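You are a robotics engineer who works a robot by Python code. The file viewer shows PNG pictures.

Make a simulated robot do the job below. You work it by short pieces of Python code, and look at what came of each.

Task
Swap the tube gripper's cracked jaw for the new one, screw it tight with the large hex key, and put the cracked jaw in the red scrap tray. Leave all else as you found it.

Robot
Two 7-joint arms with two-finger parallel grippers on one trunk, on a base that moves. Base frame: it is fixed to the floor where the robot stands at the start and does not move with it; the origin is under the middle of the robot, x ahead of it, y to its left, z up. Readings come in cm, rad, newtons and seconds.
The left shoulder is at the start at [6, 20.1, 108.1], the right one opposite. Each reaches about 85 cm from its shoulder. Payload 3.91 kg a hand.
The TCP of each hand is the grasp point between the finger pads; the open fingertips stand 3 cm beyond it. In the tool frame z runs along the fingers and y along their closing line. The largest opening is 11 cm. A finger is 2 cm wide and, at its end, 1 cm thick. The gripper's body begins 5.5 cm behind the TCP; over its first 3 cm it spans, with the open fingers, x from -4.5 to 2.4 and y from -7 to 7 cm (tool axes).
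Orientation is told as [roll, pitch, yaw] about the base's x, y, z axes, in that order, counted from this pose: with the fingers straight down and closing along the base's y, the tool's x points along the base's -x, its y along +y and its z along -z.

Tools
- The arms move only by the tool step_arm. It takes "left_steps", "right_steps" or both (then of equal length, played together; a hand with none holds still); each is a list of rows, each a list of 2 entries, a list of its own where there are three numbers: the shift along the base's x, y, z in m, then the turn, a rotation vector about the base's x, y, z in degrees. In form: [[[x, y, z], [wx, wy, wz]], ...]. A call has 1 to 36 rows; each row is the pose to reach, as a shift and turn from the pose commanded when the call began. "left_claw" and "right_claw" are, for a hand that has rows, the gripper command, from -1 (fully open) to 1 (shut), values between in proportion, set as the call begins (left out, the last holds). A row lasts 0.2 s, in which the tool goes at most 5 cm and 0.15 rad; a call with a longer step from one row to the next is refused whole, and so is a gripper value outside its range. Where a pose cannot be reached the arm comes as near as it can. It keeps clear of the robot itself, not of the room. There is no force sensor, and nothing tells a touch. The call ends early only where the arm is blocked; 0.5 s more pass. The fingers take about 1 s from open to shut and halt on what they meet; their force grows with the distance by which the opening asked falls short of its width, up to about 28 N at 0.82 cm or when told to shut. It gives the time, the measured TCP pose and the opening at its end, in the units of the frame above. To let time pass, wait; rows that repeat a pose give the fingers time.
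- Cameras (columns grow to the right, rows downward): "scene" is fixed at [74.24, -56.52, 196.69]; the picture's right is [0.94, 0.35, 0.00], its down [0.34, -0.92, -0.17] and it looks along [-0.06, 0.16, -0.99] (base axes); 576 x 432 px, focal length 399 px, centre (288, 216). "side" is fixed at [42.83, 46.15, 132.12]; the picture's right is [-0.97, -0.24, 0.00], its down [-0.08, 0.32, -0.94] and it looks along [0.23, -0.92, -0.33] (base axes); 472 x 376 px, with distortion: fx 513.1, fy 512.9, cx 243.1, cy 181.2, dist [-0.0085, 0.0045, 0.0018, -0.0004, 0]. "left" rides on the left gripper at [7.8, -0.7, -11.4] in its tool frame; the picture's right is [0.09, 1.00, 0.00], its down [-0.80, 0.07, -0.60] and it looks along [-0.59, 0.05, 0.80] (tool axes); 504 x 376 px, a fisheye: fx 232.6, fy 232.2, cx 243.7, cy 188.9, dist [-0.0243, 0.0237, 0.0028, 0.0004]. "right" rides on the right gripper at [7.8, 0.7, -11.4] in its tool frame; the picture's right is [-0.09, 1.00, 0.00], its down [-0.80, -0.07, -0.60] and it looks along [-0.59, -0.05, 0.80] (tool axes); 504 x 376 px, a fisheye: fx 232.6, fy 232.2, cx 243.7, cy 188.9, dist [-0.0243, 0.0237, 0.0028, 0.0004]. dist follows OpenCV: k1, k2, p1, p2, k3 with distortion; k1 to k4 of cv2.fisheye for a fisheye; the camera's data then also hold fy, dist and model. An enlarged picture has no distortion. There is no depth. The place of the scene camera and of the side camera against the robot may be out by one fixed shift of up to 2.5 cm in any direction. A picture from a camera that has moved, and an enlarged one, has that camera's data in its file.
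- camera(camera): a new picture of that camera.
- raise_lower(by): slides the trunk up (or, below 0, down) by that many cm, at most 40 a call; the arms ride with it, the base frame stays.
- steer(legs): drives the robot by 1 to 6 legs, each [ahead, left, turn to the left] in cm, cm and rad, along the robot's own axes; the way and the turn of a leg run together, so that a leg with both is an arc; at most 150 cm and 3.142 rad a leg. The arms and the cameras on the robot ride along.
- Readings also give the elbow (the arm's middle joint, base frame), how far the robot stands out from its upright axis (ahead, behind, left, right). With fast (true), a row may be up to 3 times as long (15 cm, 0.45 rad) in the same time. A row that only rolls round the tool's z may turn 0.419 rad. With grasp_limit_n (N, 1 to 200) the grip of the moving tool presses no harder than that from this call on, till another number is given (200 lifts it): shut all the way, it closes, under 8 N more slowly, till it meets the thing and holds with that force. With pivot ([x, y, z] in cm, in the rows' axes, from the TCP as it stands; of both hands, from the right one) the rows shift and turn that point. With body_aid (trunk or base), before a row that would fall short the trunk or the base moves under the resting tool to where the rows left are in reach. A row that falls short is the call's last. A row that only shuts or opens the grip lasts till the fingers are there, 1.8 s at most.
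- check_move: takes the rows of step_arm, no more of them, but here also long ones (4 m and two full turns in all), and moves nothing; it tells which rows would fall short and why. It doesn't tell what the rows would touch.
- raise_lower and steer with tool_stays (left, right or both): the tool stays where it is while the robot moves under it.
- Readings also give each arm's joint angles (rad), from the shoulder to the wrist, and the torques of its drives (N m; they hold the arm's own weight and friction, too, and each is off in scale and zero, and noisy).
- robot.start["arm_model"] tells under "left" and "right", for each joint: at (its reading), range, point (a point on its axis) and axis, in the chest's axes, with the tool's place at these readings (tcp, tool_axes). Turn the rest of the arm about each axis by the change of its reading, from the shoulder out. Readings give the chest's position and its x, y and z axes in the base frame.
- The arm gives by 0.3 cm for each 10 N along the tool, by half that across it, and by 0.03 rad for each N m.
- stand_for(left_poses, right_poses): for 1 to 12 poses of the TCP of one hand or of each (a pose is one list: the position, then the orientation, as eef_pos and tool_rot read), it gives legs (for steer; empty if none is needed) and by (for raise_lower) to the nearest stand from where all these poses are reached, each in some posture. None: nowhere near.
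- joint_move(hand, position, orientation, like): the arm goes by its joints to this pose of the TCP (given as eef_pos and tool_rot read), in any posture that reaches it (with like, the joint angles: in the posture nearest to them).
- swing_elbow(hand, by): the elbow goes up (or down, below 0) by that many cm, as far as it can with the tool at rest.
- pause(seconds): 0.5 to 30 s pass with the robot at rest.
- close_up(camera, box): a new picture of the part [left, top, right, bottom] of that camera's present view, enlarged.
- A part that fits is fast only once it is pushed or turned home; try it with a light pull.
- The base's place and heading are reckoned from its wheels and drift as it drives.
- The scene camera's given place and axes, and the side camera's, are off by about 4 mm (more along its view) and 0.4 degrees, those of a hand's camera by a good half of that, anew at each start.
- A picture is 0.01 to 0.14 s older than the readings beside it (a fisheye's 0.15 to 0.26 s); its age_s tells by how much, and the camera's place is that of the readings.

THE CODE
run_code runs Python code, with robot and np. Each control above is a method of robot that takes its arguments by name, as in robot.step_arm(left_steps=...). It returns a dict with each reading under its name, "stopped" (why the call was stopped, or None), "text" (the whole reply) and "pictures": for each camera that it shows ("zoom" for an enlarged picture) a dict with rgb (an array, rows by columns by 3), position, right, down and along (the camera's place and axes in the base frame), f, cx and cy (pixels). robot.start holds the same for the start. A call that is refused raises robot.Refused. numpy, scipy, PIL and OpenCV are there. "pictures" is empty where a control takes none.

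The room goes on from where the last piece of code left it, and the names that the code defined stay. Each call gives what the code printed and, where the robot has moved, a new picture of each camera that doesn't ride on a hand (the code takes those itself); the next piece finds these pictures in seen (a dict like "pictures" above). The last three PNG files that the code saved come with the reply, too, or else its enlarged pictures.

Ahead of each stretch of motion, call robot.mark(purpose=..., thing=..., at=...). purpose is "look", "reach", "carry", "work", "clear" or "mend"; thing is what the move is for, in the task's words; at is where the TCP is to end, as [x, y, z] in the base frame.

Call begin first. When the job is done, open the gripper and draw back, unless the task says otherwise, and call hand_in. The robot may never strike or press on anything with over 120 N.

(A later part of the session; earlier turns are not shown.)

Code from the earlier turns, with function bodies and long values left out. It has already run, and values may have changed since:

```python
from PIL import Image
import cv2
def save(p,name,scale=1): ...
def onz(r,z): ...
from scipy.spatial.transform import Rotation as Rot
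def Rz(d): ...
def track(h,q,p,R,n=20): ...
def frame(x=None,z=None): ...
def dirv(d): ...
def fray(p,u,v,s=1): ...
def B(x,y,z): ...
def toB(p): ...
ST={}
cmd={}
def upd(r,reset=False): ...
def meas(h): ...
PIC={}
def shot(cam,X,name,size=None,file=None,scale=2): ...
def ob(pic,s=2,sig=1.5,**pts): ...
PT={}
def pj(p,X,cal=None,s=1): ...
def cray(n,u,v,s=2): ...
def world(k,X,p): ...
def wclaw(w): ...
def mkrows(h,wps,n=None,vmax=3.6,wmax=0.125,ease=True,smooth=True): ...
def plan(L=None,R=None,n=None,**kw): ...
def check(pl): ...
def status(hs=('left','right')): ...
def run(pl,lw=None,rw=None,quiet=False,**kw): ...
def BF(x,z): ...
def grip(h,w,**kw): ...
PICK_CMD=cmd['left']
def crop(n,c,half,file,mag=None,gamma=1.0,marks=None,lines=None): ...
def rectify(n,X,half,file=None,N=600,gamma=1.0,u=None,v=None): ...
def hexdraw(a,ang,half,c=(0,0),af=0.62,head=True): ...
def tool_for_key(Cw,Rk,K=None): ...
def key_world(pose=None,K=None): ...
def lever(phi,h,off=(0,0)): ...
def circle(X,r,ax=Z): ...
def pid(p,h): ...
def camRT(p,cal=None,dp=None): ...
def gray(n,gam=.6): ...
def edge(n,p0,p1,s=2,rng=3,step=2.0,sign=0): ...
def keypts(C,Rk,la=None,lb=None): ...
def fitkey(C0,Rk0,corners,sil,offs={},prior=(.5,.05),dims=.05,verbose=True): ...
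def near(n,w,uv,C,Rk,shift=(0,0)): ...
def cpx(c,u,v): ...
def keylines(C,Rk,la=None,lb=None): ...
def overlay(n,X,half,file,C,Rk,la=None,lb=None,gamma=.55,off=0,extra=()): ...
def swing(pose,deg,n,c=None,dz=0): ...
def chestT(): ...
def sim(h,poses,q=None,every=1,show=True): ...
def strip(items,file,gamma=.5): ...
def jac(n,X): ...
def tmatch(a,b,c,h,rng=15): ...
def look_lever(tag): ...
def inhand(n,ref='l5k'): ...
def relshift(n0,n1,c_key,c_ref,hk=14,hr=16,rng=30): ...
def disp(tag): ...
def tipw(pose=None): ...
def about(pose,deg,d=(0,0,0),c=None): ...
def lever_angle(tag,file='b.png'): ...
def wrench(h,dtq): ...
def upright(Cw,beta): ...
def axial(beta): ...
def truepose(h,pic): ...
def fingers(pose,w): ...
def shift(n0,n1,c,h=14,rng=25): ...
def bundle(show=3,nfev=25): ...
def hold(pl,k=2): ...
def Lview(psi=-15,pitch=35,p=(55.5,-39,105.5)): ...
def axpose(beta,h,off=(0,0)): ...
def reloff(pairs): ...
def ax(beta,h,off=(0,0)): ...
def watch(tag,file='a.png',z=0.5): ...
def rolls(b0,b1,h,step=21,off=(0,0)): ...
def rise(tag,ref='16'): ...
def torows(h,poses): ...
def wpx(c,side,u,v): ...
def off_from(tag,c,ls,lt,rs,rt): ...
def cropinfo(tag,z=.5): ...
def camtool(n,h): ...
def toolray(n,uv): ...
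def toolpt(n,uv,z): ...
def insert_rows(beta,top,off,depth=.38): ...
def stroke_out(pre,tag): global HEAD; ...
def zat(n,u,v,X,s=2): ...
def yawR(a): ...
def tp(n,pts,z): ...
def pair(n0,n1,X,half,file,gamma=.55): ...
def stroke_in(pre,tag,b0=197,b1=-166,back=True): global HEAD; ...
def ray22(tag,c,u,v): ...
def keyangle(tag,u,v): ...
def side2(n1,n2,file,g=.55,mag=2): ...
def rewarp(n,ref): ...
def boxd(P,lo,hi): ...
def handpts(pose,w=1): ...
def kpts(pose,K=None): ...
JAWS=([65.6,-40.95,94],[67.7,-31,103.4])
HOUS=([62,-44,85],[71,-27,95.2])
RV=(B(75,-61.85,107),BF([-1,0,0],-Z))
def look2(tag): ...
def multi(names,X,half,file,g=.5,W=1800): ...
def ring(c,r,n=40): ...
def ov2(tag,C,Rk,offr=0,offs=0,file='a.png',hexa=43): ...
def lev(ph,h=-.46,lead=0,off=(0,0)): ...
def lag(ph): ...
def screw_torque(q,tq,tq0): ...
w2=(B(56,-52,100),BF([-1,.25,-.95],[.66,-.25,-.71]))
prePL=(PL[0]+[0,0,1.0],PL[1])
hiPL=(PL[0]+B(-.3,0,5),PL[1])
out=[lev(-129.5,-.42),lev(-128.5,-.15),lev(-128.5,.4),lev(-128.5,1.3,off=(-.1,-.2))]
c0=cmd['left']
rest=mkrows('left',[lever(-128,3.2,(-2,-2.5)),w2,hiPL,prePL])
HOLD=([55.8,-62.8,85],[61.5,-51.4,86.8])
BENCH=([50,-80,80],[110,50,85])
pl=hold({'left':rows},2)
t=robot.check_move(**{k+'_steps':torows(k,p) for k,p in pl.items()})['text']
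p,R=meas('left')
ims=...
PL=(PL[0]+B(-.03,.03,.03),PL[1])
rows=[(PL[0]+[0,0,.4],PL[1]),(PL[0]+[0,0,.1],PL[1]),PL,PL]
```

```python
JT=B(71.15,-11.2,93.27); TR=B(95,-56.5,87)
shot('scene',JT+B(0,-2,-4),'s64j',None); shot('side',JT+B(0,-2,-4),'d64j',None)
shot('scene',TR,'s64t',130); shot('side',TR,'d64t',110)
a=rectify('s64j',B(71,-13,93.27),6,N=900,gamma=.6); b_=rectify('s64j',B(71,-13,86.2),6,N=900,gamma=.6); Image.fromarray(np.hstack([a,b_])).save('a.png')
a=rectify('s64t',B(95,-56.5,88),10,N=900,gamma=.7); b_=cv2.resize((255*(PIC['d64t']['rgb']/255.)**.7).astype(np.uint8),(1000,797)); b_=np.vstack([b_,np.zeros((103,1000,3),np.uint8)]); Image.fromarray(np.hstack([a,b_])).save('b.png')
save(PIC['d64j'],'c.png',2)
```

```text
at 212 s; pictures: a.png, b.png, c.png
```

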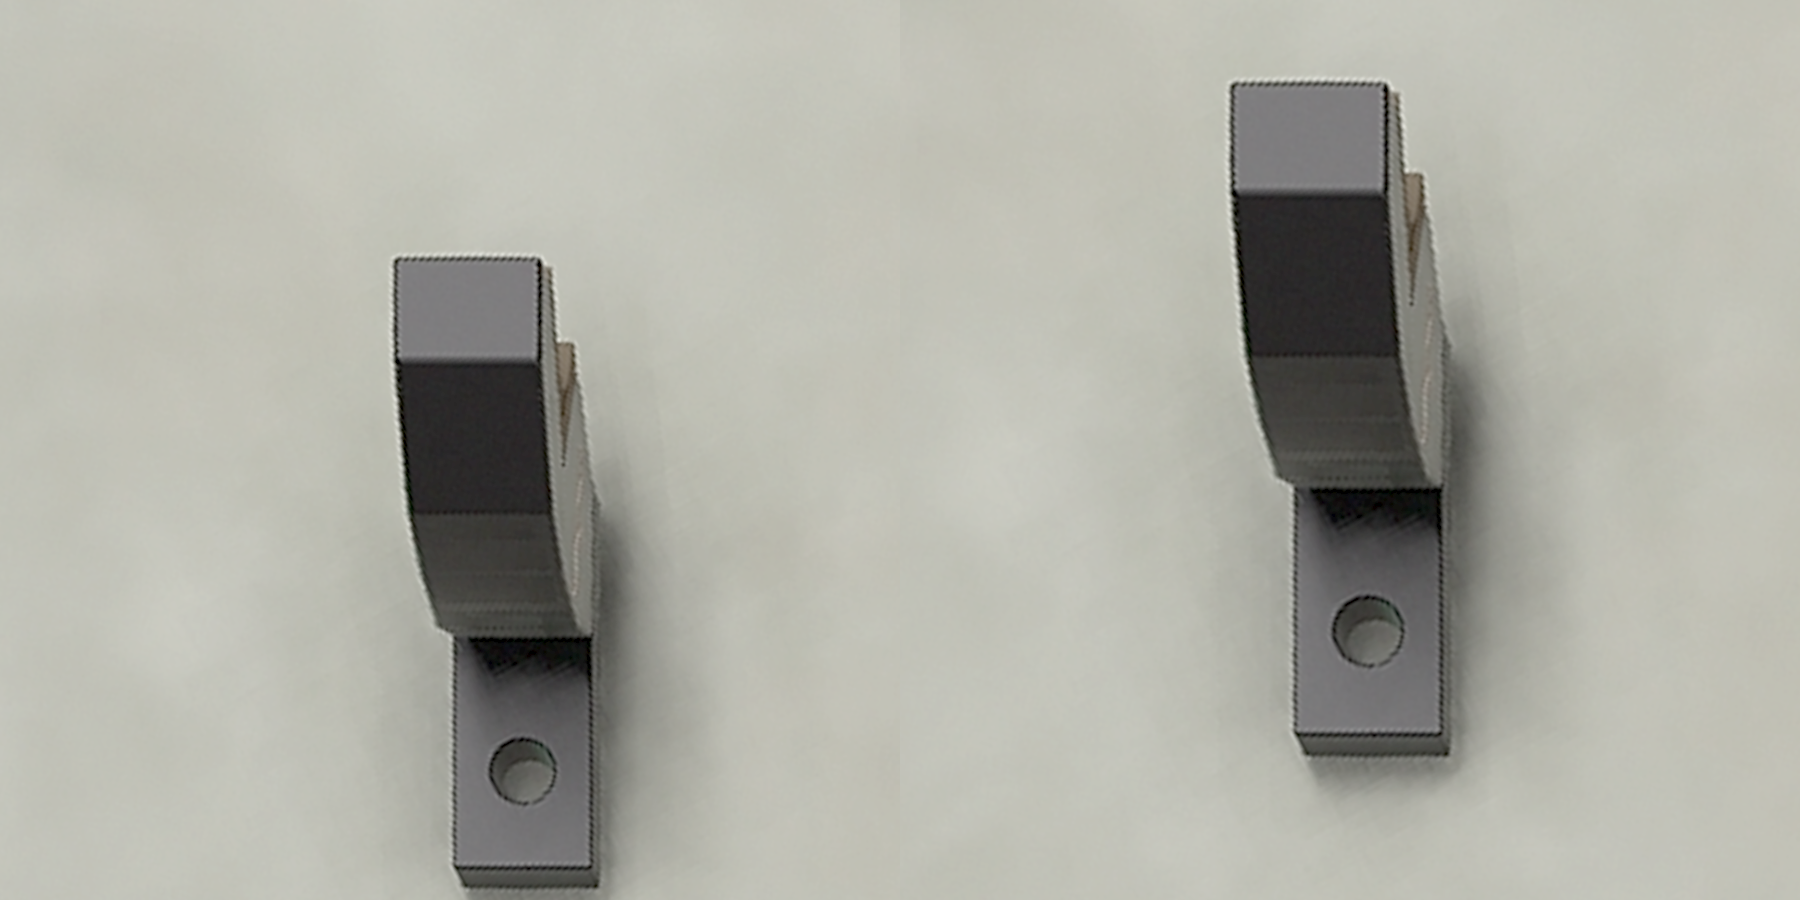

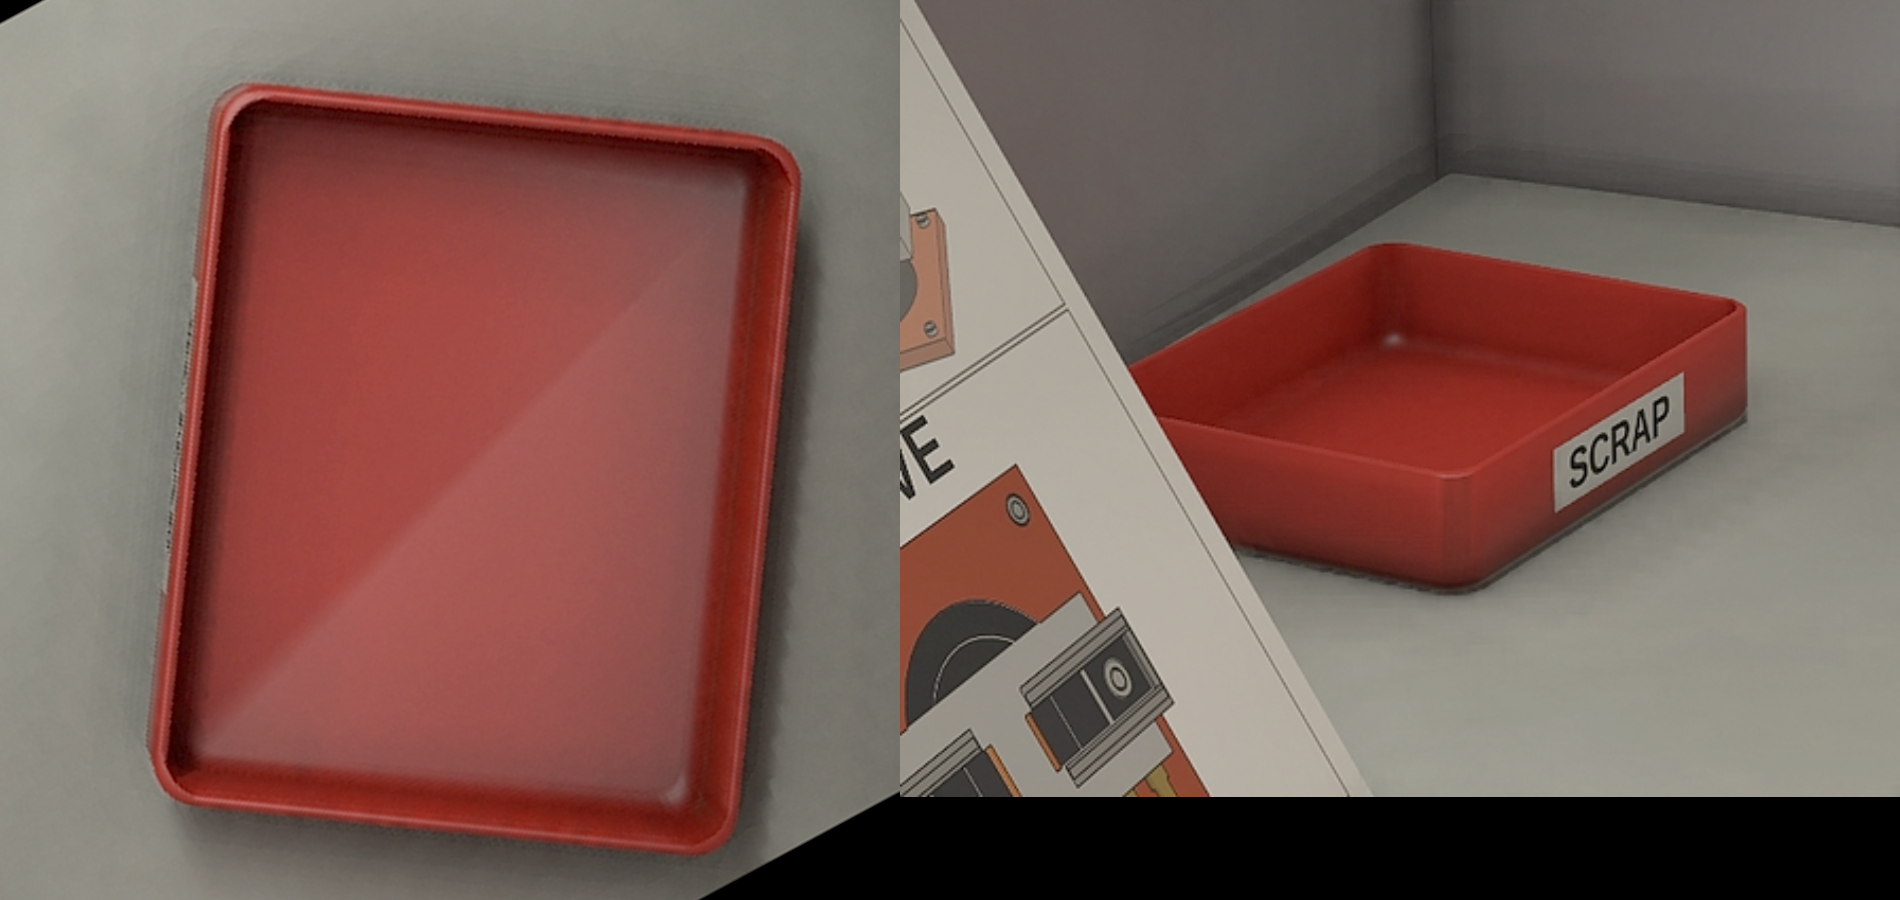

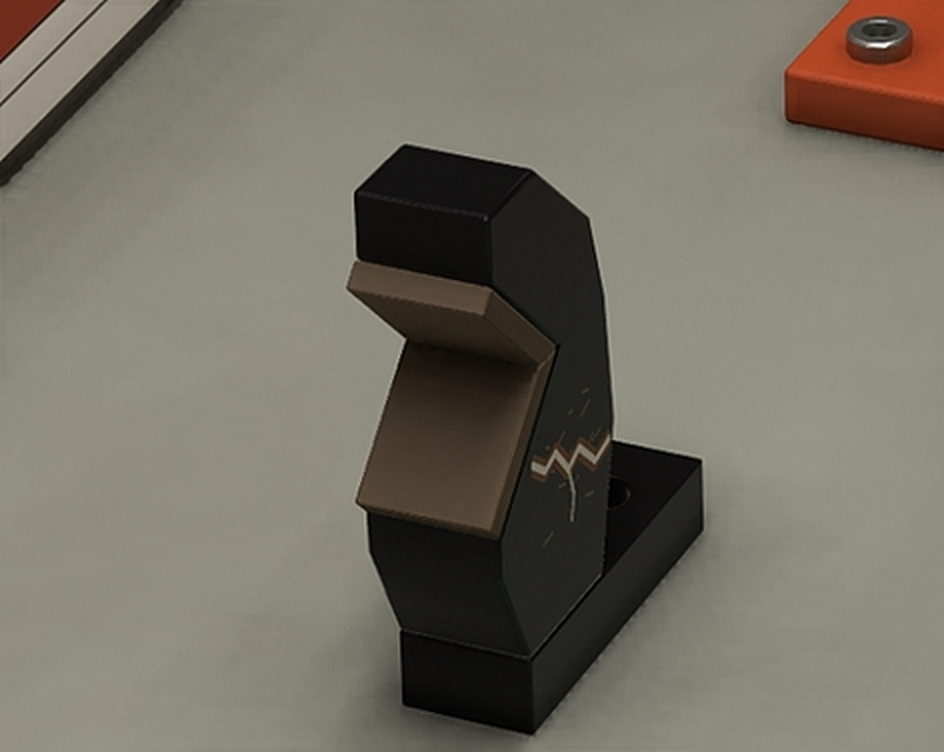

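```python
tl=np.radians(27)
R_G=BF([0,-np.cos(tl),-np.sin(tl)],[0,np.sin(tl),-np.cos(tl)])
G=(B(71.17,-12.9,92.0),R_G); preG=(G[0]+B(0,-1.2,6.0),R_G)
R_T=Rz(-95.6)@R_G; T_=(B(95.2,-56.9,92.33),R_T); preT=(T_[0]+[0,0,4.0],R_T)
LH=(B(45,6,108),BF([-.5,.87,0],[.15,0,-1]))
rl=mkrows('left',[(PL[0]-4.5*PL[1][:,2],PL[1]),(B(50,-47,102),PL[1]),LH])
rr0=mkrows('right',[(B(73,-52,111),Rot.from_matrix([RV[1],R_G]).mean([.75,.25]).as_matrix()),(B(71.2,-24,108),R_G),preG])
print(len(rl),len(rr0))
k=9; rr=[cmd['right']]*k+rr0; rl2=rl+[rl[-1]]*(len(rr)-len(rl))
pl=hold({'left':rl2,'right':rr},2); print(len(pl['left']))
CARD=([82.5,-36,85],[105,12,125]); CJ=([70.2,-16.8,85],[72.3,-10.3,93.3]); SLIDE=([64.9,-43.8,93],[68.4,-27.8,97.2])
def campts(pose):
    p,R=pose; return p+np.array([(7.8+x,y,-11.4+z) for x in(-2,2) for y in(-1.5,2.5) for z in(-2,2)])@R.T
for i in range(0,len(rr),3):
    P=rr[i];Q=rl2[i]
    print(i,'R',toB(P[0]),'jaws %.1f card %.1f'%(boxd(handpts(P,4.5),*JAWS),boxd(handpts(P,4.5),*CARD)),'| L',toB(Q[0]),'hous %.1f jaws %.1f'%(boxd(handpts(Q,2),*HOUS),boxd(handpts(Q,2),*JAWS)))
for P in(preG,G): print('cam-jaws %.1f cam-slide %.1f cam-hous %.1f'%(boxd(campts(P),*JAWS),boxd(campts(P),*SLIDE),boxd(campts(P),*HOUS)))
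t=robot.check_move(**{k_+'_steps':torows(k_,p) for k_,p in pl.items()})['text']; print(t)
print('L'); sim('left',rl,every=4); print('R'); q=sim('right',rr0,every=4)
c0=cmd['right']; cmd['right']=G; q=sim('right',[G],q=q)
carry=mkrows('right',[(G[0]+B(.5,0,6),R_G),(B(76,-22,107),Rz(-15)@R_G),(B(79,-44,107),Rz(-62)@R_G),(B(91,-55,101),R_T),preT]); cmd['right']=c0
q=sim('right',carry,q=q,every=3); q=sim('right',[T_],q=q)
def jawpts(P):
    w=np.array([B(x,y,z) for x in(70.24,72.24) for y,z in((-16.8,85),(-14,85),(-11.3,85),(-10.4,88),(-10.5,93.3),(-13.9,90))]); return P[0]+(w-G[0])@R_G@P[1].T
TRAY=([88.5,-65.5,85],[102.6,-48.5,88.2])
for i,P in enumerate(carry):
    if i%2==0: print(i,toB(P[0]),'hand-jaws %.1f hand-card %.1f part-jaws %.1f part-hous %.1f part-card %.1f part-tray %.1f'%(boxd(handpts(P,2),*JAWS),boxd(handpts(P,2),*CARD),boxd(jawpts(P),*JAWS),boxd(jawpts(P),*HOUS),boxd(jawpts(P),*CARD),boxd(jawpts(P),*TRAY)))
```

```text
22 20
31
0 R [ 75.   -61.85 107.  ] jaws 17.3 card 19.1 | L [ 56.15 -54.72  90.11] hous 8.1 jaws 10.9
3 R [ 75.   -61.85 107.  ] jaws 17.3 card 19.1 | L [ 52.29 -50.83  97.42] hous 8.7 jaws 12.7
6 R [ 75.   -61.85 107.  ] jaws 17.3 card 19.1 | L [ 49.61 -42.87 102.47] hous 10.5 jaws 12.4
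9 R [ 74.79 -60.81 107.42] jaws 16.7 card 18.1 | L [ 48.62 -32.42 103.65] hous 11.9 jaws 13.4
12 R [ 73.22 -52.51 110.38] jaws 9.7 card 11.7 | L [ 47.64 -21.97 104.83] hous 14.1 jaws 16.7
15 R [ 72.52 -44.53 110.2 ] jaws 4.6 card 9.7 | L [ 46.65 -11.52 106.02] hous 21.3 jaws 23.7
18 R [ 72.02 -36.78 109.37] jaws 3.3 card 3.8 | L [ 45.67  -1.07 107.2 ] hous 30.7 jaws 33.2
21 R [ 71.52 -29.04 108.54] jaws 3.8 card 3.4 | L [ 45.   6. 108.] hous 37.1 jaws 39.6
24 R [ 71.19 -21.45 105.43] jaws 5.7 card 4.3 | L [ 45.   6. 108.] hous 37.1 jaws 39.6
27 R [ 71.17 -14.9   98.81] jaws 2.7 card 4.3 | L [ 45.   6. 108.] hous 37.1 jaws 39.6
cam-jaws 3.1 cam-slide 4.8 cam-hous 6.7
cam-jaws 3.4 cam-slide 1.9 cam-hous 1.3
left hand would fall short: row 5, 6, 7, 8, 9 (row 5: the arm would meet the other arm; short by 2.4 cm and 0.0 rad; another posture of the arm reaches the last pose; with body_aid the robot looks for a place from which the rows are in reach)
L
0 [-0.56  1.56  0.99  1.34 -1.84  1.44  0.21] 0.0 elbow [ 53.12 -23.93 114.62]
4 [-0.49  1.33  1.14  1.64 -1.68  1.62  0.32] 0.0 elbow [ 53.32 -19.05 121.12]
8 [-0.19  1.12  1.34  2.01 -1.47  1.67  0.48] 0.0 elbow [ 54.18  -7.62 124.08]
12 [ 0.33  0.94  1.69  2.29 -1.23  1.68  0.48] 0.0 elbow [ 50.22   7.74 123.79]
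16 [ 0.99  1.03  2.18  2.36 -1.05  1.89  0.24] 0.0 elbow [ 40.28  21.31 116.17]
20 [ 1.54  1.09  2.37  2.21 -1.04  1.99 -0.23] 0.0 elbow [ 25.06  26.08 112.7 ]
21 [ 1.59  1.08  2.37  2.19 -1.05  1.99 -0.27] 0.0 elbow [ 23.78  26.07 112.78]
R
0 [-0.15  0.66 -0.5   1.09 -0.03  1.36 -0.27] 0.0 elbow [ 44.95 -53.83 134.34]
4 [-0.32  0.53 -0.38  1.27 -0.04  1.29 -0.42] 0.0 elbow [ 40.79 -52.63 137.35]
8 [-0.35  0.54 -0.22  1.36  0.01  1.16 -0.72] 0.0 elbow [ 40.93 -51.88 137.38]
12 [-0.36  0.64 -0.03  1.34  0.07  1.09 -1.04] 0.0 elbow [ 43.53 -50.17 135.97]
16 [-0.42  0.85  0.05  1.28  0.08  0.96 -1.16] 0.0 elbow [ 47.76 -45.54 132.57]
19 [-0.47  1.    0.05  1.22  0.08  0.86 -1.12] 0.0 elbow [ 49.84 -41.78 129.71]
0 [-0.45  1.11  0.06  1.22  0.08  0.75 -1.15] 0.0 elbow [ 51.76 -40.28 126.69]
0 [-0.46  1.1   0.06  1.22  0.08  0.77 -1.14] 0.0 elbow [ 51.44 -40.4  127.21]
3 [-0.47  0.95  0.02  1.18  0.09  0.92 -1.06] 0.0 elbow [ 49.09 -42.7  130.79]
6 [-0.42  0.8  -0.06  1.21  0.1   0.97 -0.93] 0.0 elbow [ 46.57 -46.39 133.71]
9 [-0.38  0.66 -0.2   1.35  0.1   0.85 -0.75] 0.0 elbow [ 43.73 -49.59 135.88]
12 [-0.35  0.6  -0.35  1.4   0.09  0.77 -0.54] 0.0 elbow [ 42.57 -51.04 136.51]
15 [-0.27  0.78 -0.48  1.18  0.12  0.75 -0.31] 0.0 elbow [ 47.41 -49.82 132.9 ]
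18 [-0.12  1.06 -0.54  0.77  0.17  0.85 -0.1 ] 0.0 elbow [ 53.82 -49.77 124.81]
20 [-0.05  1.19 -0.53  0.57  0.19  0.91 -0.1 ] 0.0 elbow [ 55.79 -50.6  120.55]
0 [-0.03  1.23 -0.52  0.6   0.2   0.83 -0.11] 0.0 elbow [ 56.37 -50.62 118.97]
0 [ 71.27 -12.9   93.16] hand-jaws 2.7 hand-card 4.2 part-jaws 16.4 part-hous 10.2 part-card 10.2 part-tray 35.6
2 [ 72.23 -14.21  98.47] hand-jaws 3.3 hand-card 3.2 part-jaws 13.6 part-hous 8.9 part-card 9.1 part-tray 34.2
4 [ 74.29 -18.4  103.44] hand-jaws 4.0 hand-card 1.1 part-jaws 10.2 part-hous 5.3 part-card 6.8 part-tray 30.6
6 [ 76.09 -23.73 106.58] hand-jaws 7.0 hand-card 0.0 part-jaws 7.4 part-hous 5.3 part-card 4.6 part-tray 26.8
8 [ 77.11 -30.12 107.  ] hand-jaws 7.3 hand-card 0.0 part-jaws 6.5 part-hous 5.8 part-card 3.2 part-tray 22.5
10 [ 78.   -36.68 107.  ] hand-jaws 7.7 hand-card 1.5 part-jaws 6.8 part-hous 6.0 part-card 2.0 part-tray 18.9
12 [ 79.42 -42.96 106.68] hand-jaws 8.3 hand-card 4.4 part-jaws 8.5 part-hous 6.4 part-card 5.1 part-tray 14.6
14 [ 83.3  -47.94 104.85] hand-jaws 9.5 hand-card 4.8 part-jaws 13.6 part-hous 9.6 part-card 10.4 part-tray 10.2
16 [ 88.16 -52.4  102.42] hand-jaws 11.7 hand-card 9.3 part-jaws 19.7 part-hous 15.3 part-card 15.4 part-tray 7.2
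18 [ 92.87 -55.77  98.83] hand-jaws 14.8 hand-card 12.1 part-jaws 25.4 part-hous 20.9 part-card 18.5 part-tray 3.6
20 [ 95.2  -56.9   96.33] hand-jaws 16.9 hand-card 13.2 part-jaws 28.3 part-hous 23.5 part-card 19.6 part-tray 1.1
at 212 s; pictures: scene, side
```

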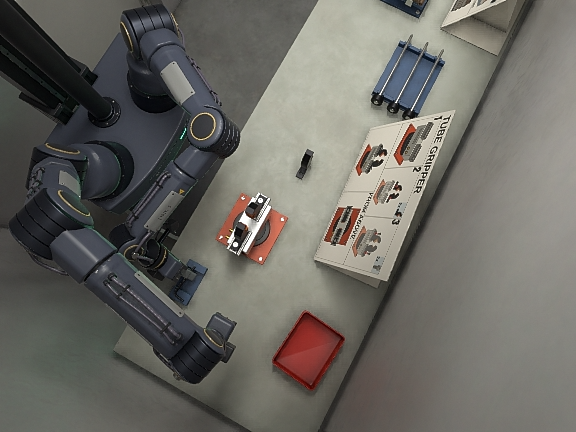

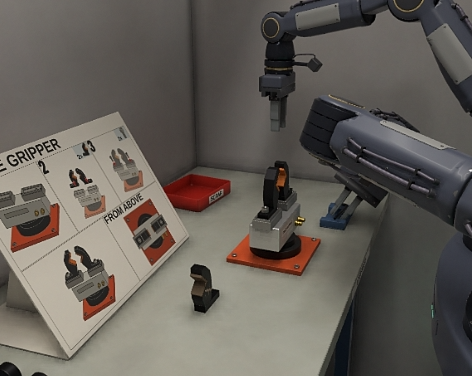

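```python
tl=np.radians(26)
R_G=BF([0,-np.cos(tl),-np.sin(tl)],[0,np.sin(tl),-np.cos(tl)])
G=(B(71.17,-12.9,92.0),R_G); preG=(G[0]+B(0,-.8,5.5),R_G)
R_T=Rz(-95.6)@R_G; T_=(B(95.0,-56.9,92.33),R_T); preT=(T_[0]+[0,0,4.5],R_T)
LH=(B(47,0,107),BF([-.35,.94,0],[.2,0,-1]))
Lm=BF([0,1,0],[.35,-.05,-1])
rl=mkrows('left',[(PL[0]-3.5*PL[1][:,2],PL[1]),(B(54,-46,95.5),Lm),(B(52,-28,100),Lm),LH])
rr0=mkrows('right',[(B(73.5,-52,111),Rot.from_matrix([RV[1],R_G]).mean([.75,.25]).as_matrix()),(B(72,-24,108),R_G),preG])
for k in(9,11,13):
    rr=[cmd['right']]*k+rr0; rl2=rl+[rl[-1]]*(len(rr)-len(rl))
    pl=hold({'left':rl2,'right':rr},2)
    t=robot.check_move(**{k_+'_steps':torows(k_,p) for k_,p in pl.items()})['text']; print(k,len(pl['left']),t)
    if 'every row' in t: break
for i in range(0,len(rr),2):
    P=rr[i];Q=rl2[i]
    print(i,'R',toB(P[0]),'jaws %.1f'%(boxd(handpts(P,4.5),*JAWS)),'| L',toB(Q[0]),'hous %.1f jaws %.1f holder %.1f'%(boxd(handpts(Q,2),*HOUS),boxd(handpts(Q,2),*JAWS),boxd(handpts(Q,2),*HOLD)))
sim('left',rl,every=4)
```

```text
9 31 every row is in reach
0 R [ 75.   -61.85 107.  ] jaws 17.3 | L [ 56.15 -54.71  90.13] hous 8.2 jaws 10.9 holder 0.2
2 R [ 75.   -61.85 107.  ] jaws 17.3 | L [ 54.59 -51.13  93.49] hous 7.5 jaws 10.5 holder 3.7
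4 R [ 75.   -61.85 107.  ] jaws 17.3 | L [ 53.83 -44.45  95.8 ] hous 4.8 jaws 7.1 holder 8.6
6 R [ 75.   -61.85 107.  ] jaws 17.3 | L [ 53.07 -37.61  97.6 ] hous 5.6 jaws 7.9 holder 15.1
8 R [ 75.   -61.85 107.  ] jaws 17.3 | L [ 52.29 -30.75  99.31] hous 6.7 jaws 9.2 holder 22.0
10 R [ 74.5  -58.57 108.33] jaws 15.1 | L [ 51.27 -23.92 101.02] hous 8.6 jaws 11.1 holder 28.9
12 R [ 73.64 -52.38 110.41] jaws 9.8 | L [ 50.06 -17.11 102.72] hous 13.7 jaws 15.9 holder 35.9
14 R [ 73.23 -46.94 110.46] jaws 5.9 | L [ 48.84 -10.31 104.42] hous 20.2 jaws 22.4 holder 42.8
16 R [ 72.95 -41.72 109.9 ] jaws 4.3 | L [ 47.63  -3.5  106.12] hous 27.2 jaws 29.4 holder 49.8
18 R [ 72.67 -36.5  109.34] jaws 3.5 | L [ 47.  -0. 107.] hous 30.8 jaws 33.2 holder 53.2
20 R [ 72.39 -31.28 108.78] jaws 2.9 | L [ 47.  -0. 107.] hous 30.8 jaws 33.2 holder 53.2
22 R [ 72.11 -26.08 108.04] jaws 5.9 | L [ 47.  -0. 107.] hous 30.8 jaws 33.2 holder 53.2
24 R [ 71.76 -21.06 105.01] jaws 5.6 | L [ 47.  -0. 107.] hous 30.8 jaws 33.2 holder 53.2
26 R [ 71.37 -16.2  100.05] jaws 1.7 | L [ 47.  -0. 107.] hous 30.8 jaws 33.2 holder 53.2
28 R [ 71.17 -13.7   97.5 ] jaws 2.9 | L [ 47.  -0. 107.] hous 30.8 jaws 33.2 holder 53.2
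0 [-0.56  1.56  0.99  1.34 -1.84  1.44  0.21] 0.0 elbow [ 53.12 -23.93 114.63]
4 [-0.29  1.36  1.16  1.7  -1.63  1.54  0.31] 0.0 elbow [ 56.02 -13.84 118.09]
8 [ 0.08  1.13  1.34  2.09 -1.5   1.55  0.31] 0.0 elbow [ 54.76  -0.08 121.  ]
12 [ 0.62  0.93  1.72  2.32 -1.26  1.59  0.19] 0.0 elbow [ 46.36  14.48 121.57]
16 [ 1.24  1.01  2.2   2.31 -1.08  1.83 -0.09] 0.0 elbow [ 33.51  24.26 115.61]
18 [ 1.36  1.06  2.28  2.27 -1.07  1.92 -0.18] 0.0 elbow [ 30.51  25.33 113.84]
at 212 s; pictures: scene, side
```

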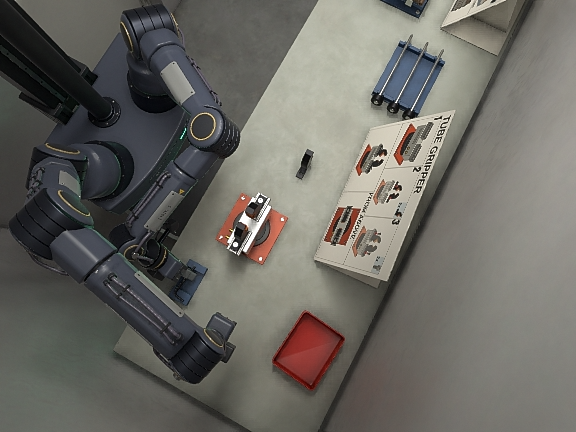

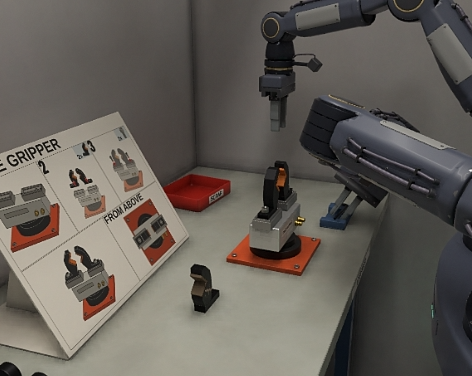

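```python
robot.mark(purpose='clear',thing='large hex key, left hand draws back',at=[float(v) for v in LH[0]])
run(plan(L=[(PL[0]-3.5*PL[1][:,2],PL[1])],n=2),quiet=True)
rl=mkrows('left',[(B(54,-46,95.5),Lm),(B(52,-28,100),Lm),LH])
rr0=mkrows('right',[(B(74,-52,111),Rot.from_matrix([RV[1],R_G]).mean([.75,.25]).as_matrix()),(B(72.8,-19,108),R_G),preG])
rr=[cmd['right']]*8+rr0; rl2=rl+[rl[-1]]*(len(rr)-len(rl))
pl=hold({'left':rl2,'right':rr},2)
print(len(pl['left']),min(boxd(handpts(P,4.5),*JAWS) for P in rr),min(boxd(handpts(P,9),*HOUS) for P in rl),min(boxd(handpts(P,9),*JAWS) for P in rl))
t=robot.check_move(**{k_+'_steps':torows(k_,p) for k_,p in pl.items()})['text']; print(t)
if 'every row' in t:
    robot.mark(purpose='reach',thing='cracked jaw',at=[float(v) for v in G[0]])
    run(pl,lw=8,rw=4.6)
    shot('right',B(71.24,-12.5,91),'r65',150,'a.png'); shot('side',B(71.24,-18,96),'d65',140,'b.png'); shot('scene',PT['mark'],'s65k',None,'c.png')
```

```text
29 2.788150905071193 1.4774274223518233 5.476883654056458
every row is in reach
left B [ 47.12  -0.02 106.92] err [ 0.12 -0.02 -0.08] rot err deg [-0.06 -0.28 -0.12] w 7.99
   q [ 1.52  0.88  2.25  2.27 -1.01  1.7  -0.3 ] tq [ -1.36 -10.53   3.01  -5.15  -0.15   0.06   0.02] elbow [ 25.41  24.73 119.1 ]
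right B [ 71.23 -13.69  97.46] err [ 0.06  0.01 -0.04] rot err deg [0.24 0.1  0.1 ] w 4.56
   q [-0.47  1.01  0.06  1.21  0.06  0.87 -1.1 ] tq [ -6.08 -16.47   2.65  -5.59   0.37  -0.25   0.  ] elbow [ 49.72 -41.67 129.55]
   t 219.4 chest [ 14.42 -29.69 108.03] stopped None
at 219 s; pictures: scene, side, a.png, b.png, c.png
```

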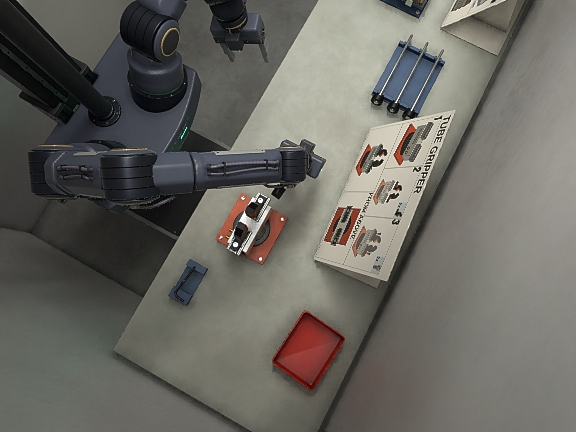

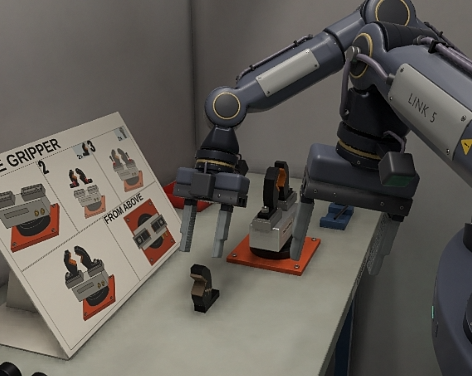

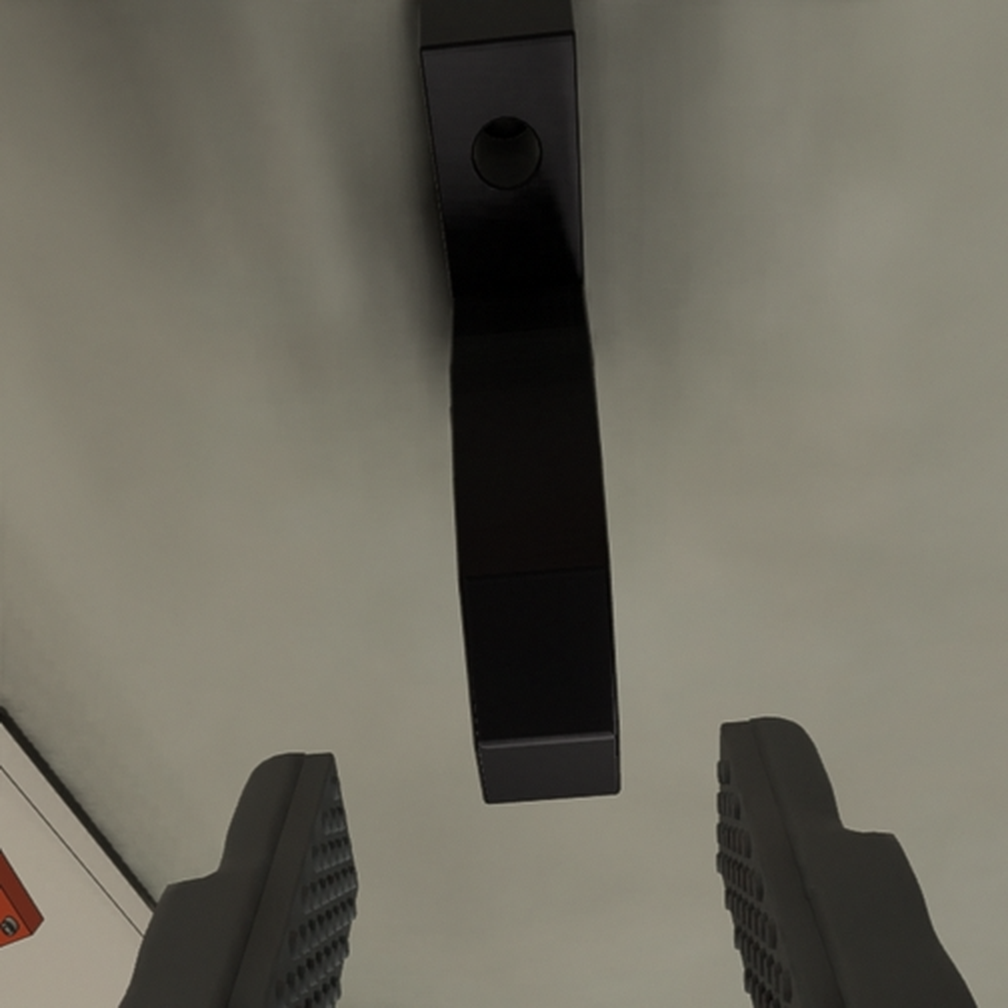

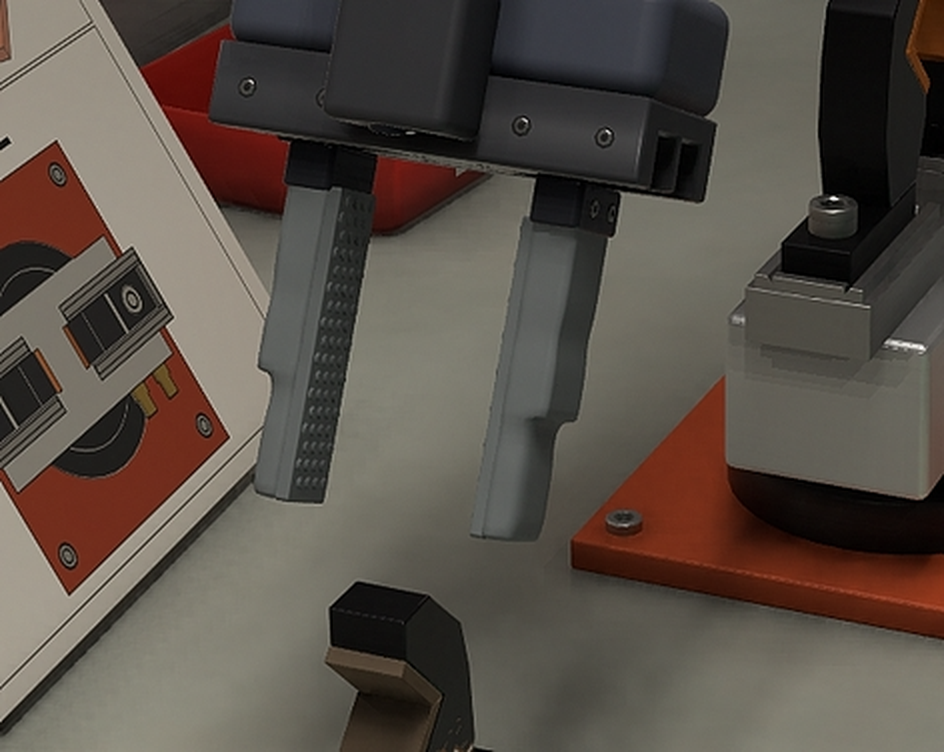

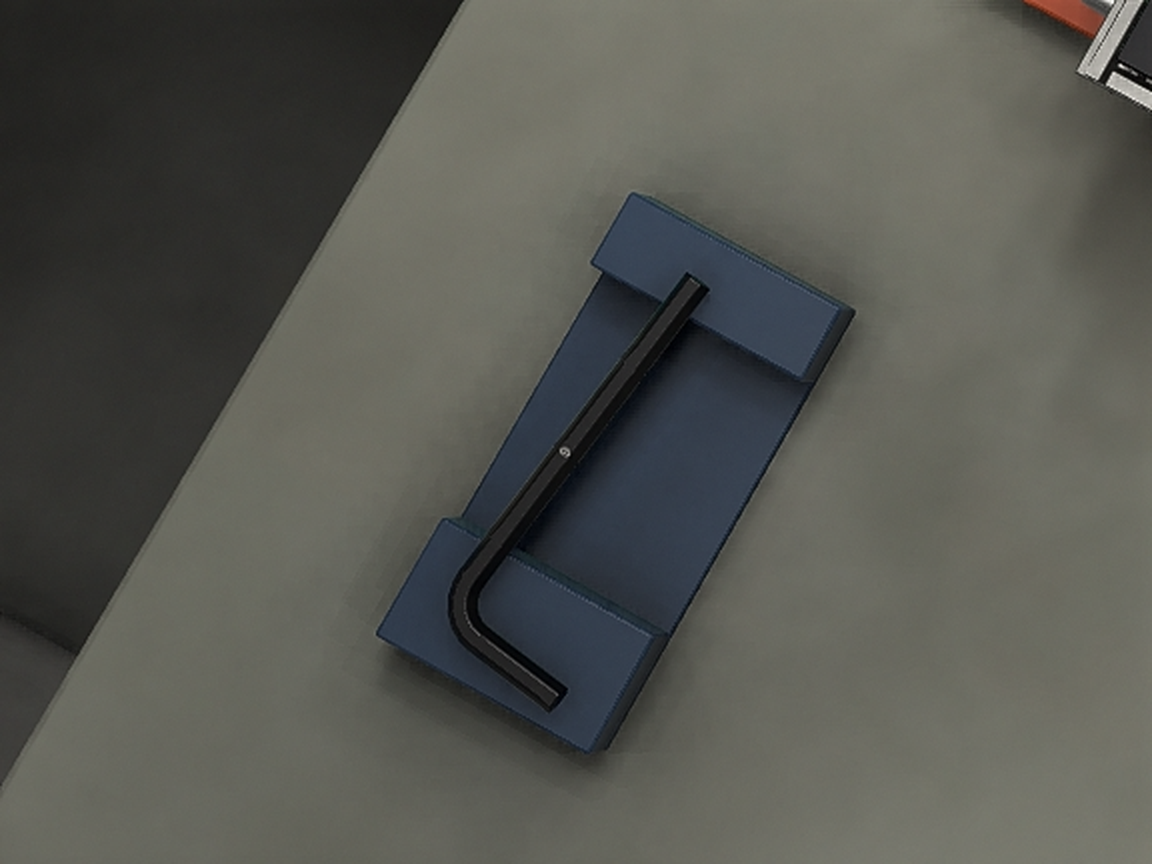

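```python
print([toB(onz(cray('r65',u,v),93.25)) for u,v in((479,742),(613,734),(485,803),(620,793))])
p,R=meas('right'); cw=p+R@[7.8,.7,-11.4]; print(toB(cw))
shot('scene',cw,'s65c',None); rectify('s65c',cw,8,'a.png',N=900,gamma=.6)
r=robot.camera(camera='left'); save(r['pictures']['left'],'b.png',2)
```

```text
[array([ 71.95, -11.86,  93.25]), array([ 70.14, -11.8 ,  93.25]), array([ 72.01, -10.48,  93.25]), array([ 70.06, -10.46,  93.25])]
[ 70.56 -25.73 104.24]
at 219 s; pictures: a.png, b.png
```

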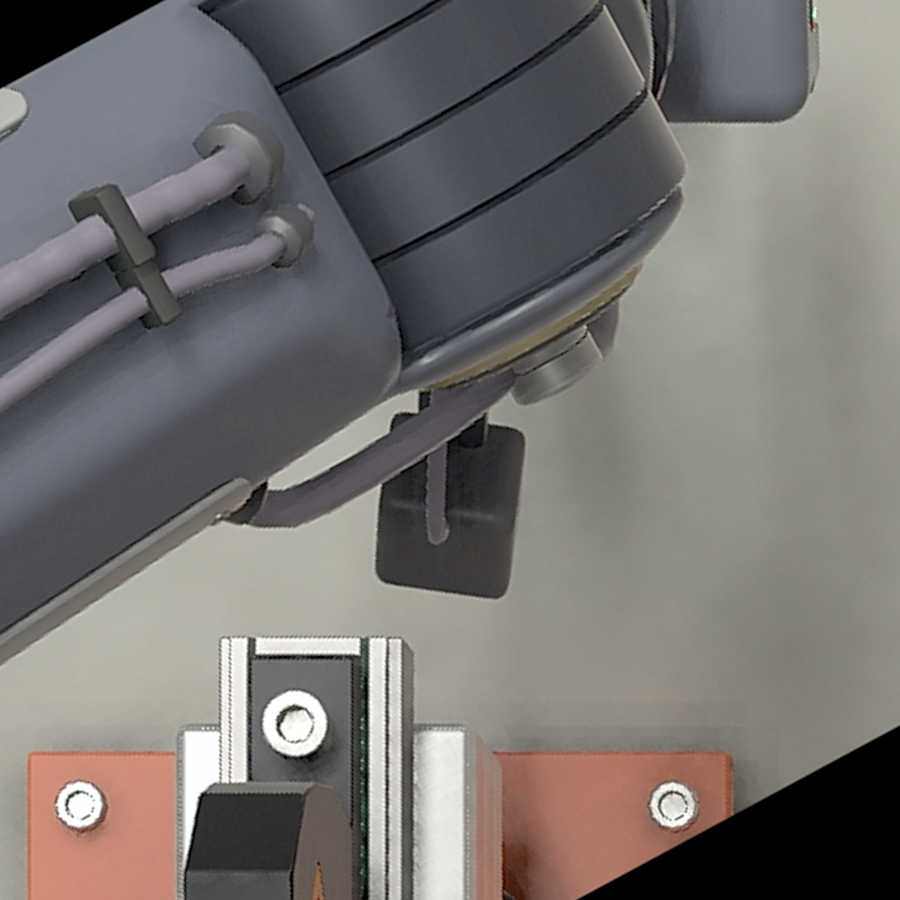

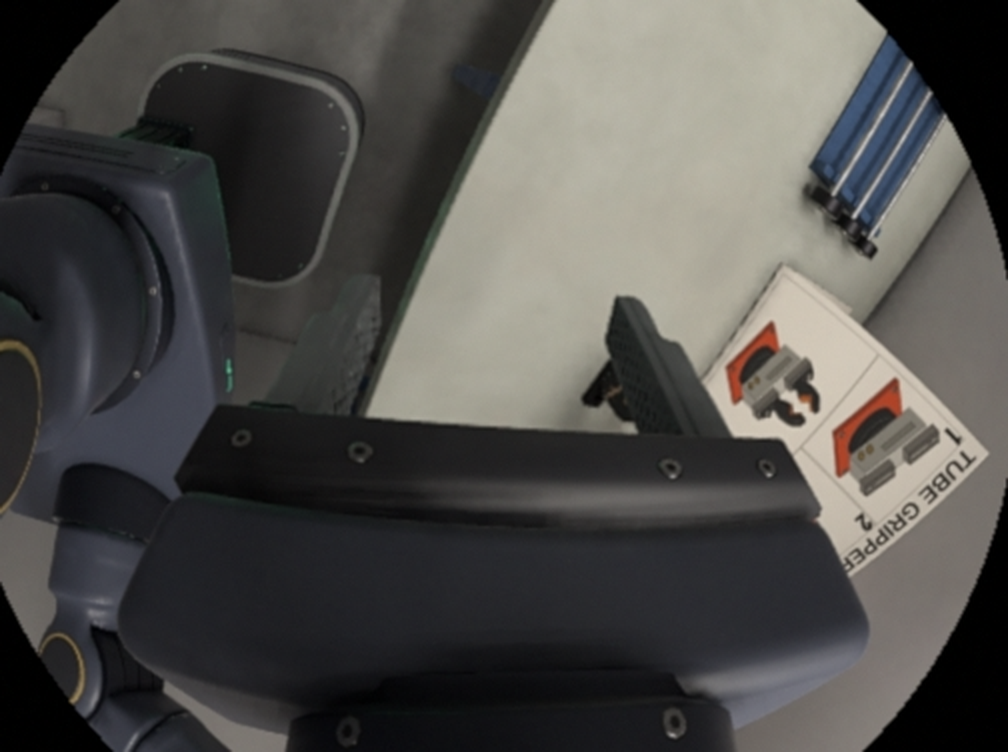

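```python
G=(B(71.04,-12.9,92.0),R_G)
run(hold(plan(R=[G],n=4),1))
grip('right',0)
shot('right',B(71.1,-13.5,90),'r66',170,'a.png'); shot('side',B(71.1,-13,91),'d66',110,'b.png')
TQg=np.array(ST['right_joint torques'])
```

```text
right B [ 71.17 -12.83  92.01] err [0.13 0.07 0.01] rot err deg [0.24 0.21 0.15] w 4.56
   q [-0.45  1.11  0.07  1.22  0.05  0.76 -1.13] tq [ -5.69 -17.09   2.91  -5.02   0.29  -0.21  -0.09] elbow [ 51.59 -40.42 126.7 ]
   t 220.4 chest [ 14.43 -29.67 108.03] stopped None
right B [ 71.17 -12.82  91.98] err [ 0.13  0.08 -0.02] rot err deg [0.13 0.1  0.1 ] w 2.0
   q [-0.45  1.11  0.07  1.22  0.05  0.76 -1.13] tq [ -6.56 -16.24   2.86  -5.62   0.38  -0.13   0.02] elbow [ 51.65 -40.29 126.84]
   t 221.7 chest [ 14.42 -29.68 108.03] stopped None
at 222 s; pictures: scene, side, a.png, b.png
```

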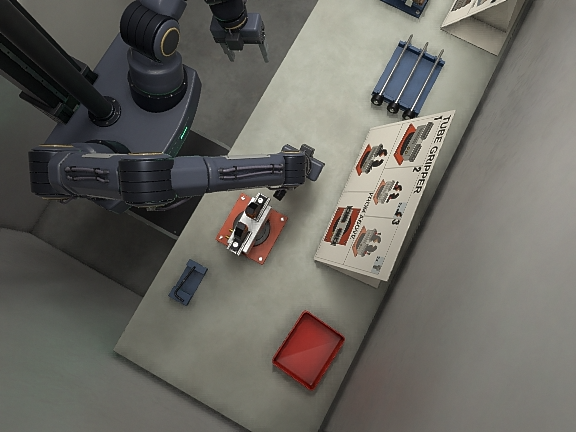

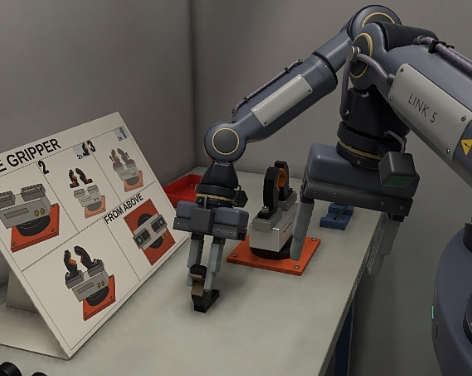

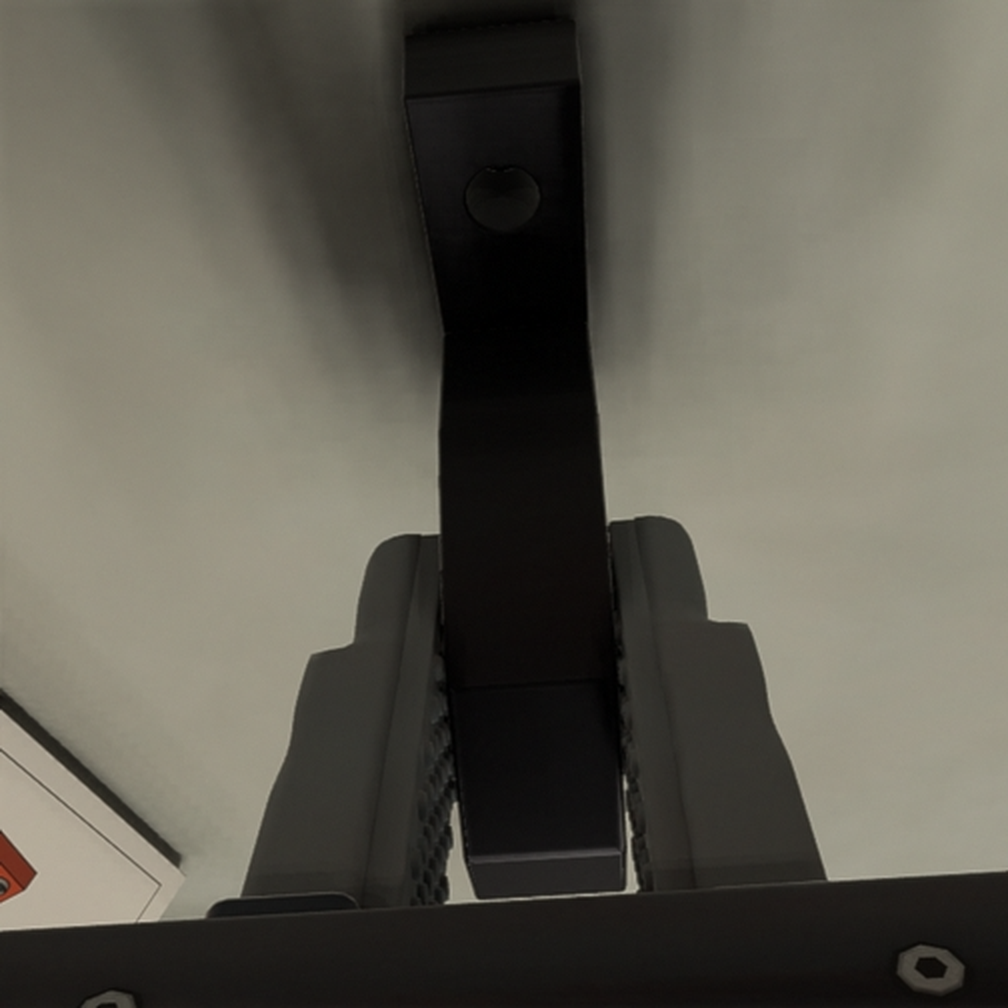

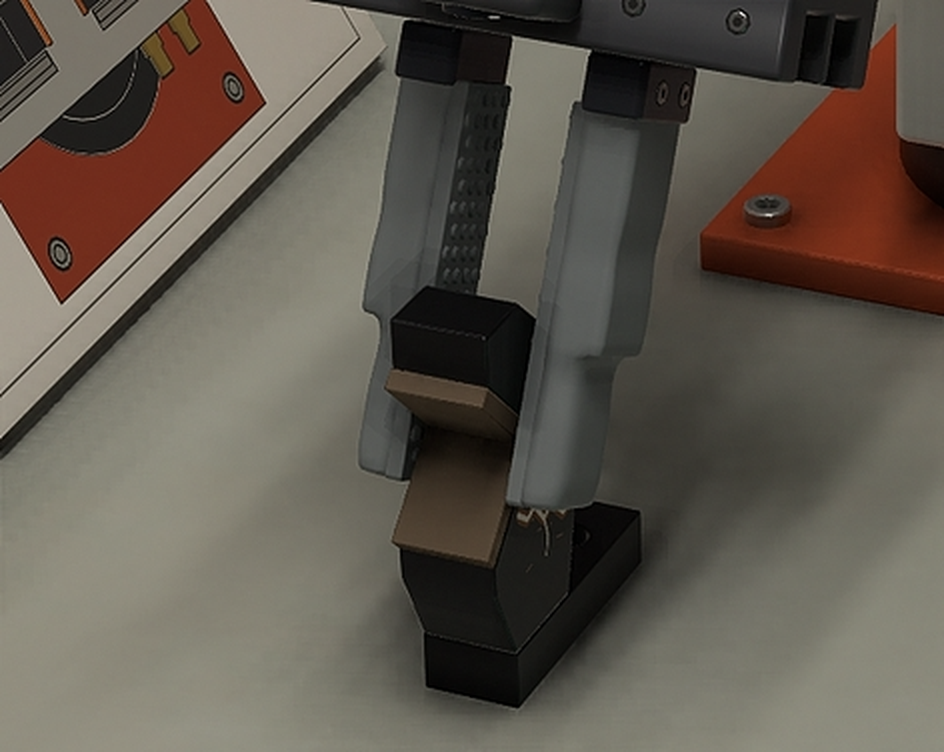

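```python
nearT=(T_[0]+[0,0,1.2],R_T)
carry=mkrows('right',[(G[0]+B(.6,0,7),R_G),(B(75.5,-21,107),Rz(-12)@R_G),(B(79,-44,107),Rz(-60)@R_G),(B(92,-55.5,101),Rz(-92)@R_G),(T_[0]+[0,0,5],R_T),nearT])
print(len(carry))
print('min: hand-jaws %.1f cam-jaws %.1f part-jaws %.1f part-hous %.1f part-card %.1f'%tuple(min(boxd(f_(P),*bx) for P in carry) for f_,bx in((lambda P:handpts(P,2),JAWS),(campts,JAWS),(jawpts,JAWS),(jawpts,HOUS),(jawpts,CARD))))
for P in carry[-8:]: j=np.array([toB(x) for x in jawpts(P)]); print(toB(P[0]),j.min(0),j.max(0))
pl=hold({'right':carry},2)
t=robot.check_move(**{k_+'_steps':torows(k_,p) for k_,p in hold({'right':carry+[T_]},1).items()})['text']; print(t)
if 'every row' in t:
    robot.mark(purpose='carry',thing='cracked jaw, to the red scrap tray',at=[float(v) for v in T_[0]])
    run(pl)
    p,R=meas('right')
    shot('right',p+R@R_G.T@B(0,-.6,-2),'r67',170,'a.png'); shot('side',B(94,-57,89),'d67',100,'b.png'); shot('scene',TR,'s67t',130,'c.png')
    TQh=np.array(ST['right_joint torques'])
```

```text
22
min: hand-jaws 2.8 cam-jaws 3.5 part-jaws 6.5 part-hous 5.1 part-card 2.1
[ 83.23 -47.75 105.05] [ 79.29 -50.18  98.05] [ 85.99 -46.15 106.35]
[ 85.71 -49.94 103.9 ] [ 81.73 -52.01  96.9 ] [ 88.42 -48.58 105.2 ]
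[ 88.19 -52.13 102.76] [ 84.22 -53.82  95.76] [ 90.83 -51.02 104.06]
[ 90.62 -54.13 101.37] [ 86.69 -55.45  94.37] [ 93.15 -53.25 102.67]
[ 92.87 -55.71  99.49] [ 88.92 -57.02  92.49] [ 95.4  -54.74 100.79]
[ 94.31 -56.58  96.85] [ 90.32 -57.98  89.85] [ 96.87 -55.46  98.15]
[ 95.   -56.9   94.69] [ 91.   -58.34  87.69] [ 97.57 -55.72  95.99]
[ 95.   -56.9   93.53] [ 91.   -58.34  86.53] [ 97.57 -55.72  94.83]
every row is in reach
right B [ 95.14 -56.96  93.4 ] err [ 0.14 -0.06 -0.13] rot err deg [-0.13  0.23  0.  ] w 2.0
   q [-0.01  1.22 -0.46  0.57  0.12  0.89 -0.08] tq [ -8.23 -21.59  -0.33  -8.88   0.04  -0.74  -0.08] elbow [ 55.69 -50.9  119.34]
   t 226.6 chest [ 14.52 -29.77 107.98] stopped None
at 227 s; pictures: scene, side, a.png, b.png, c.png
```

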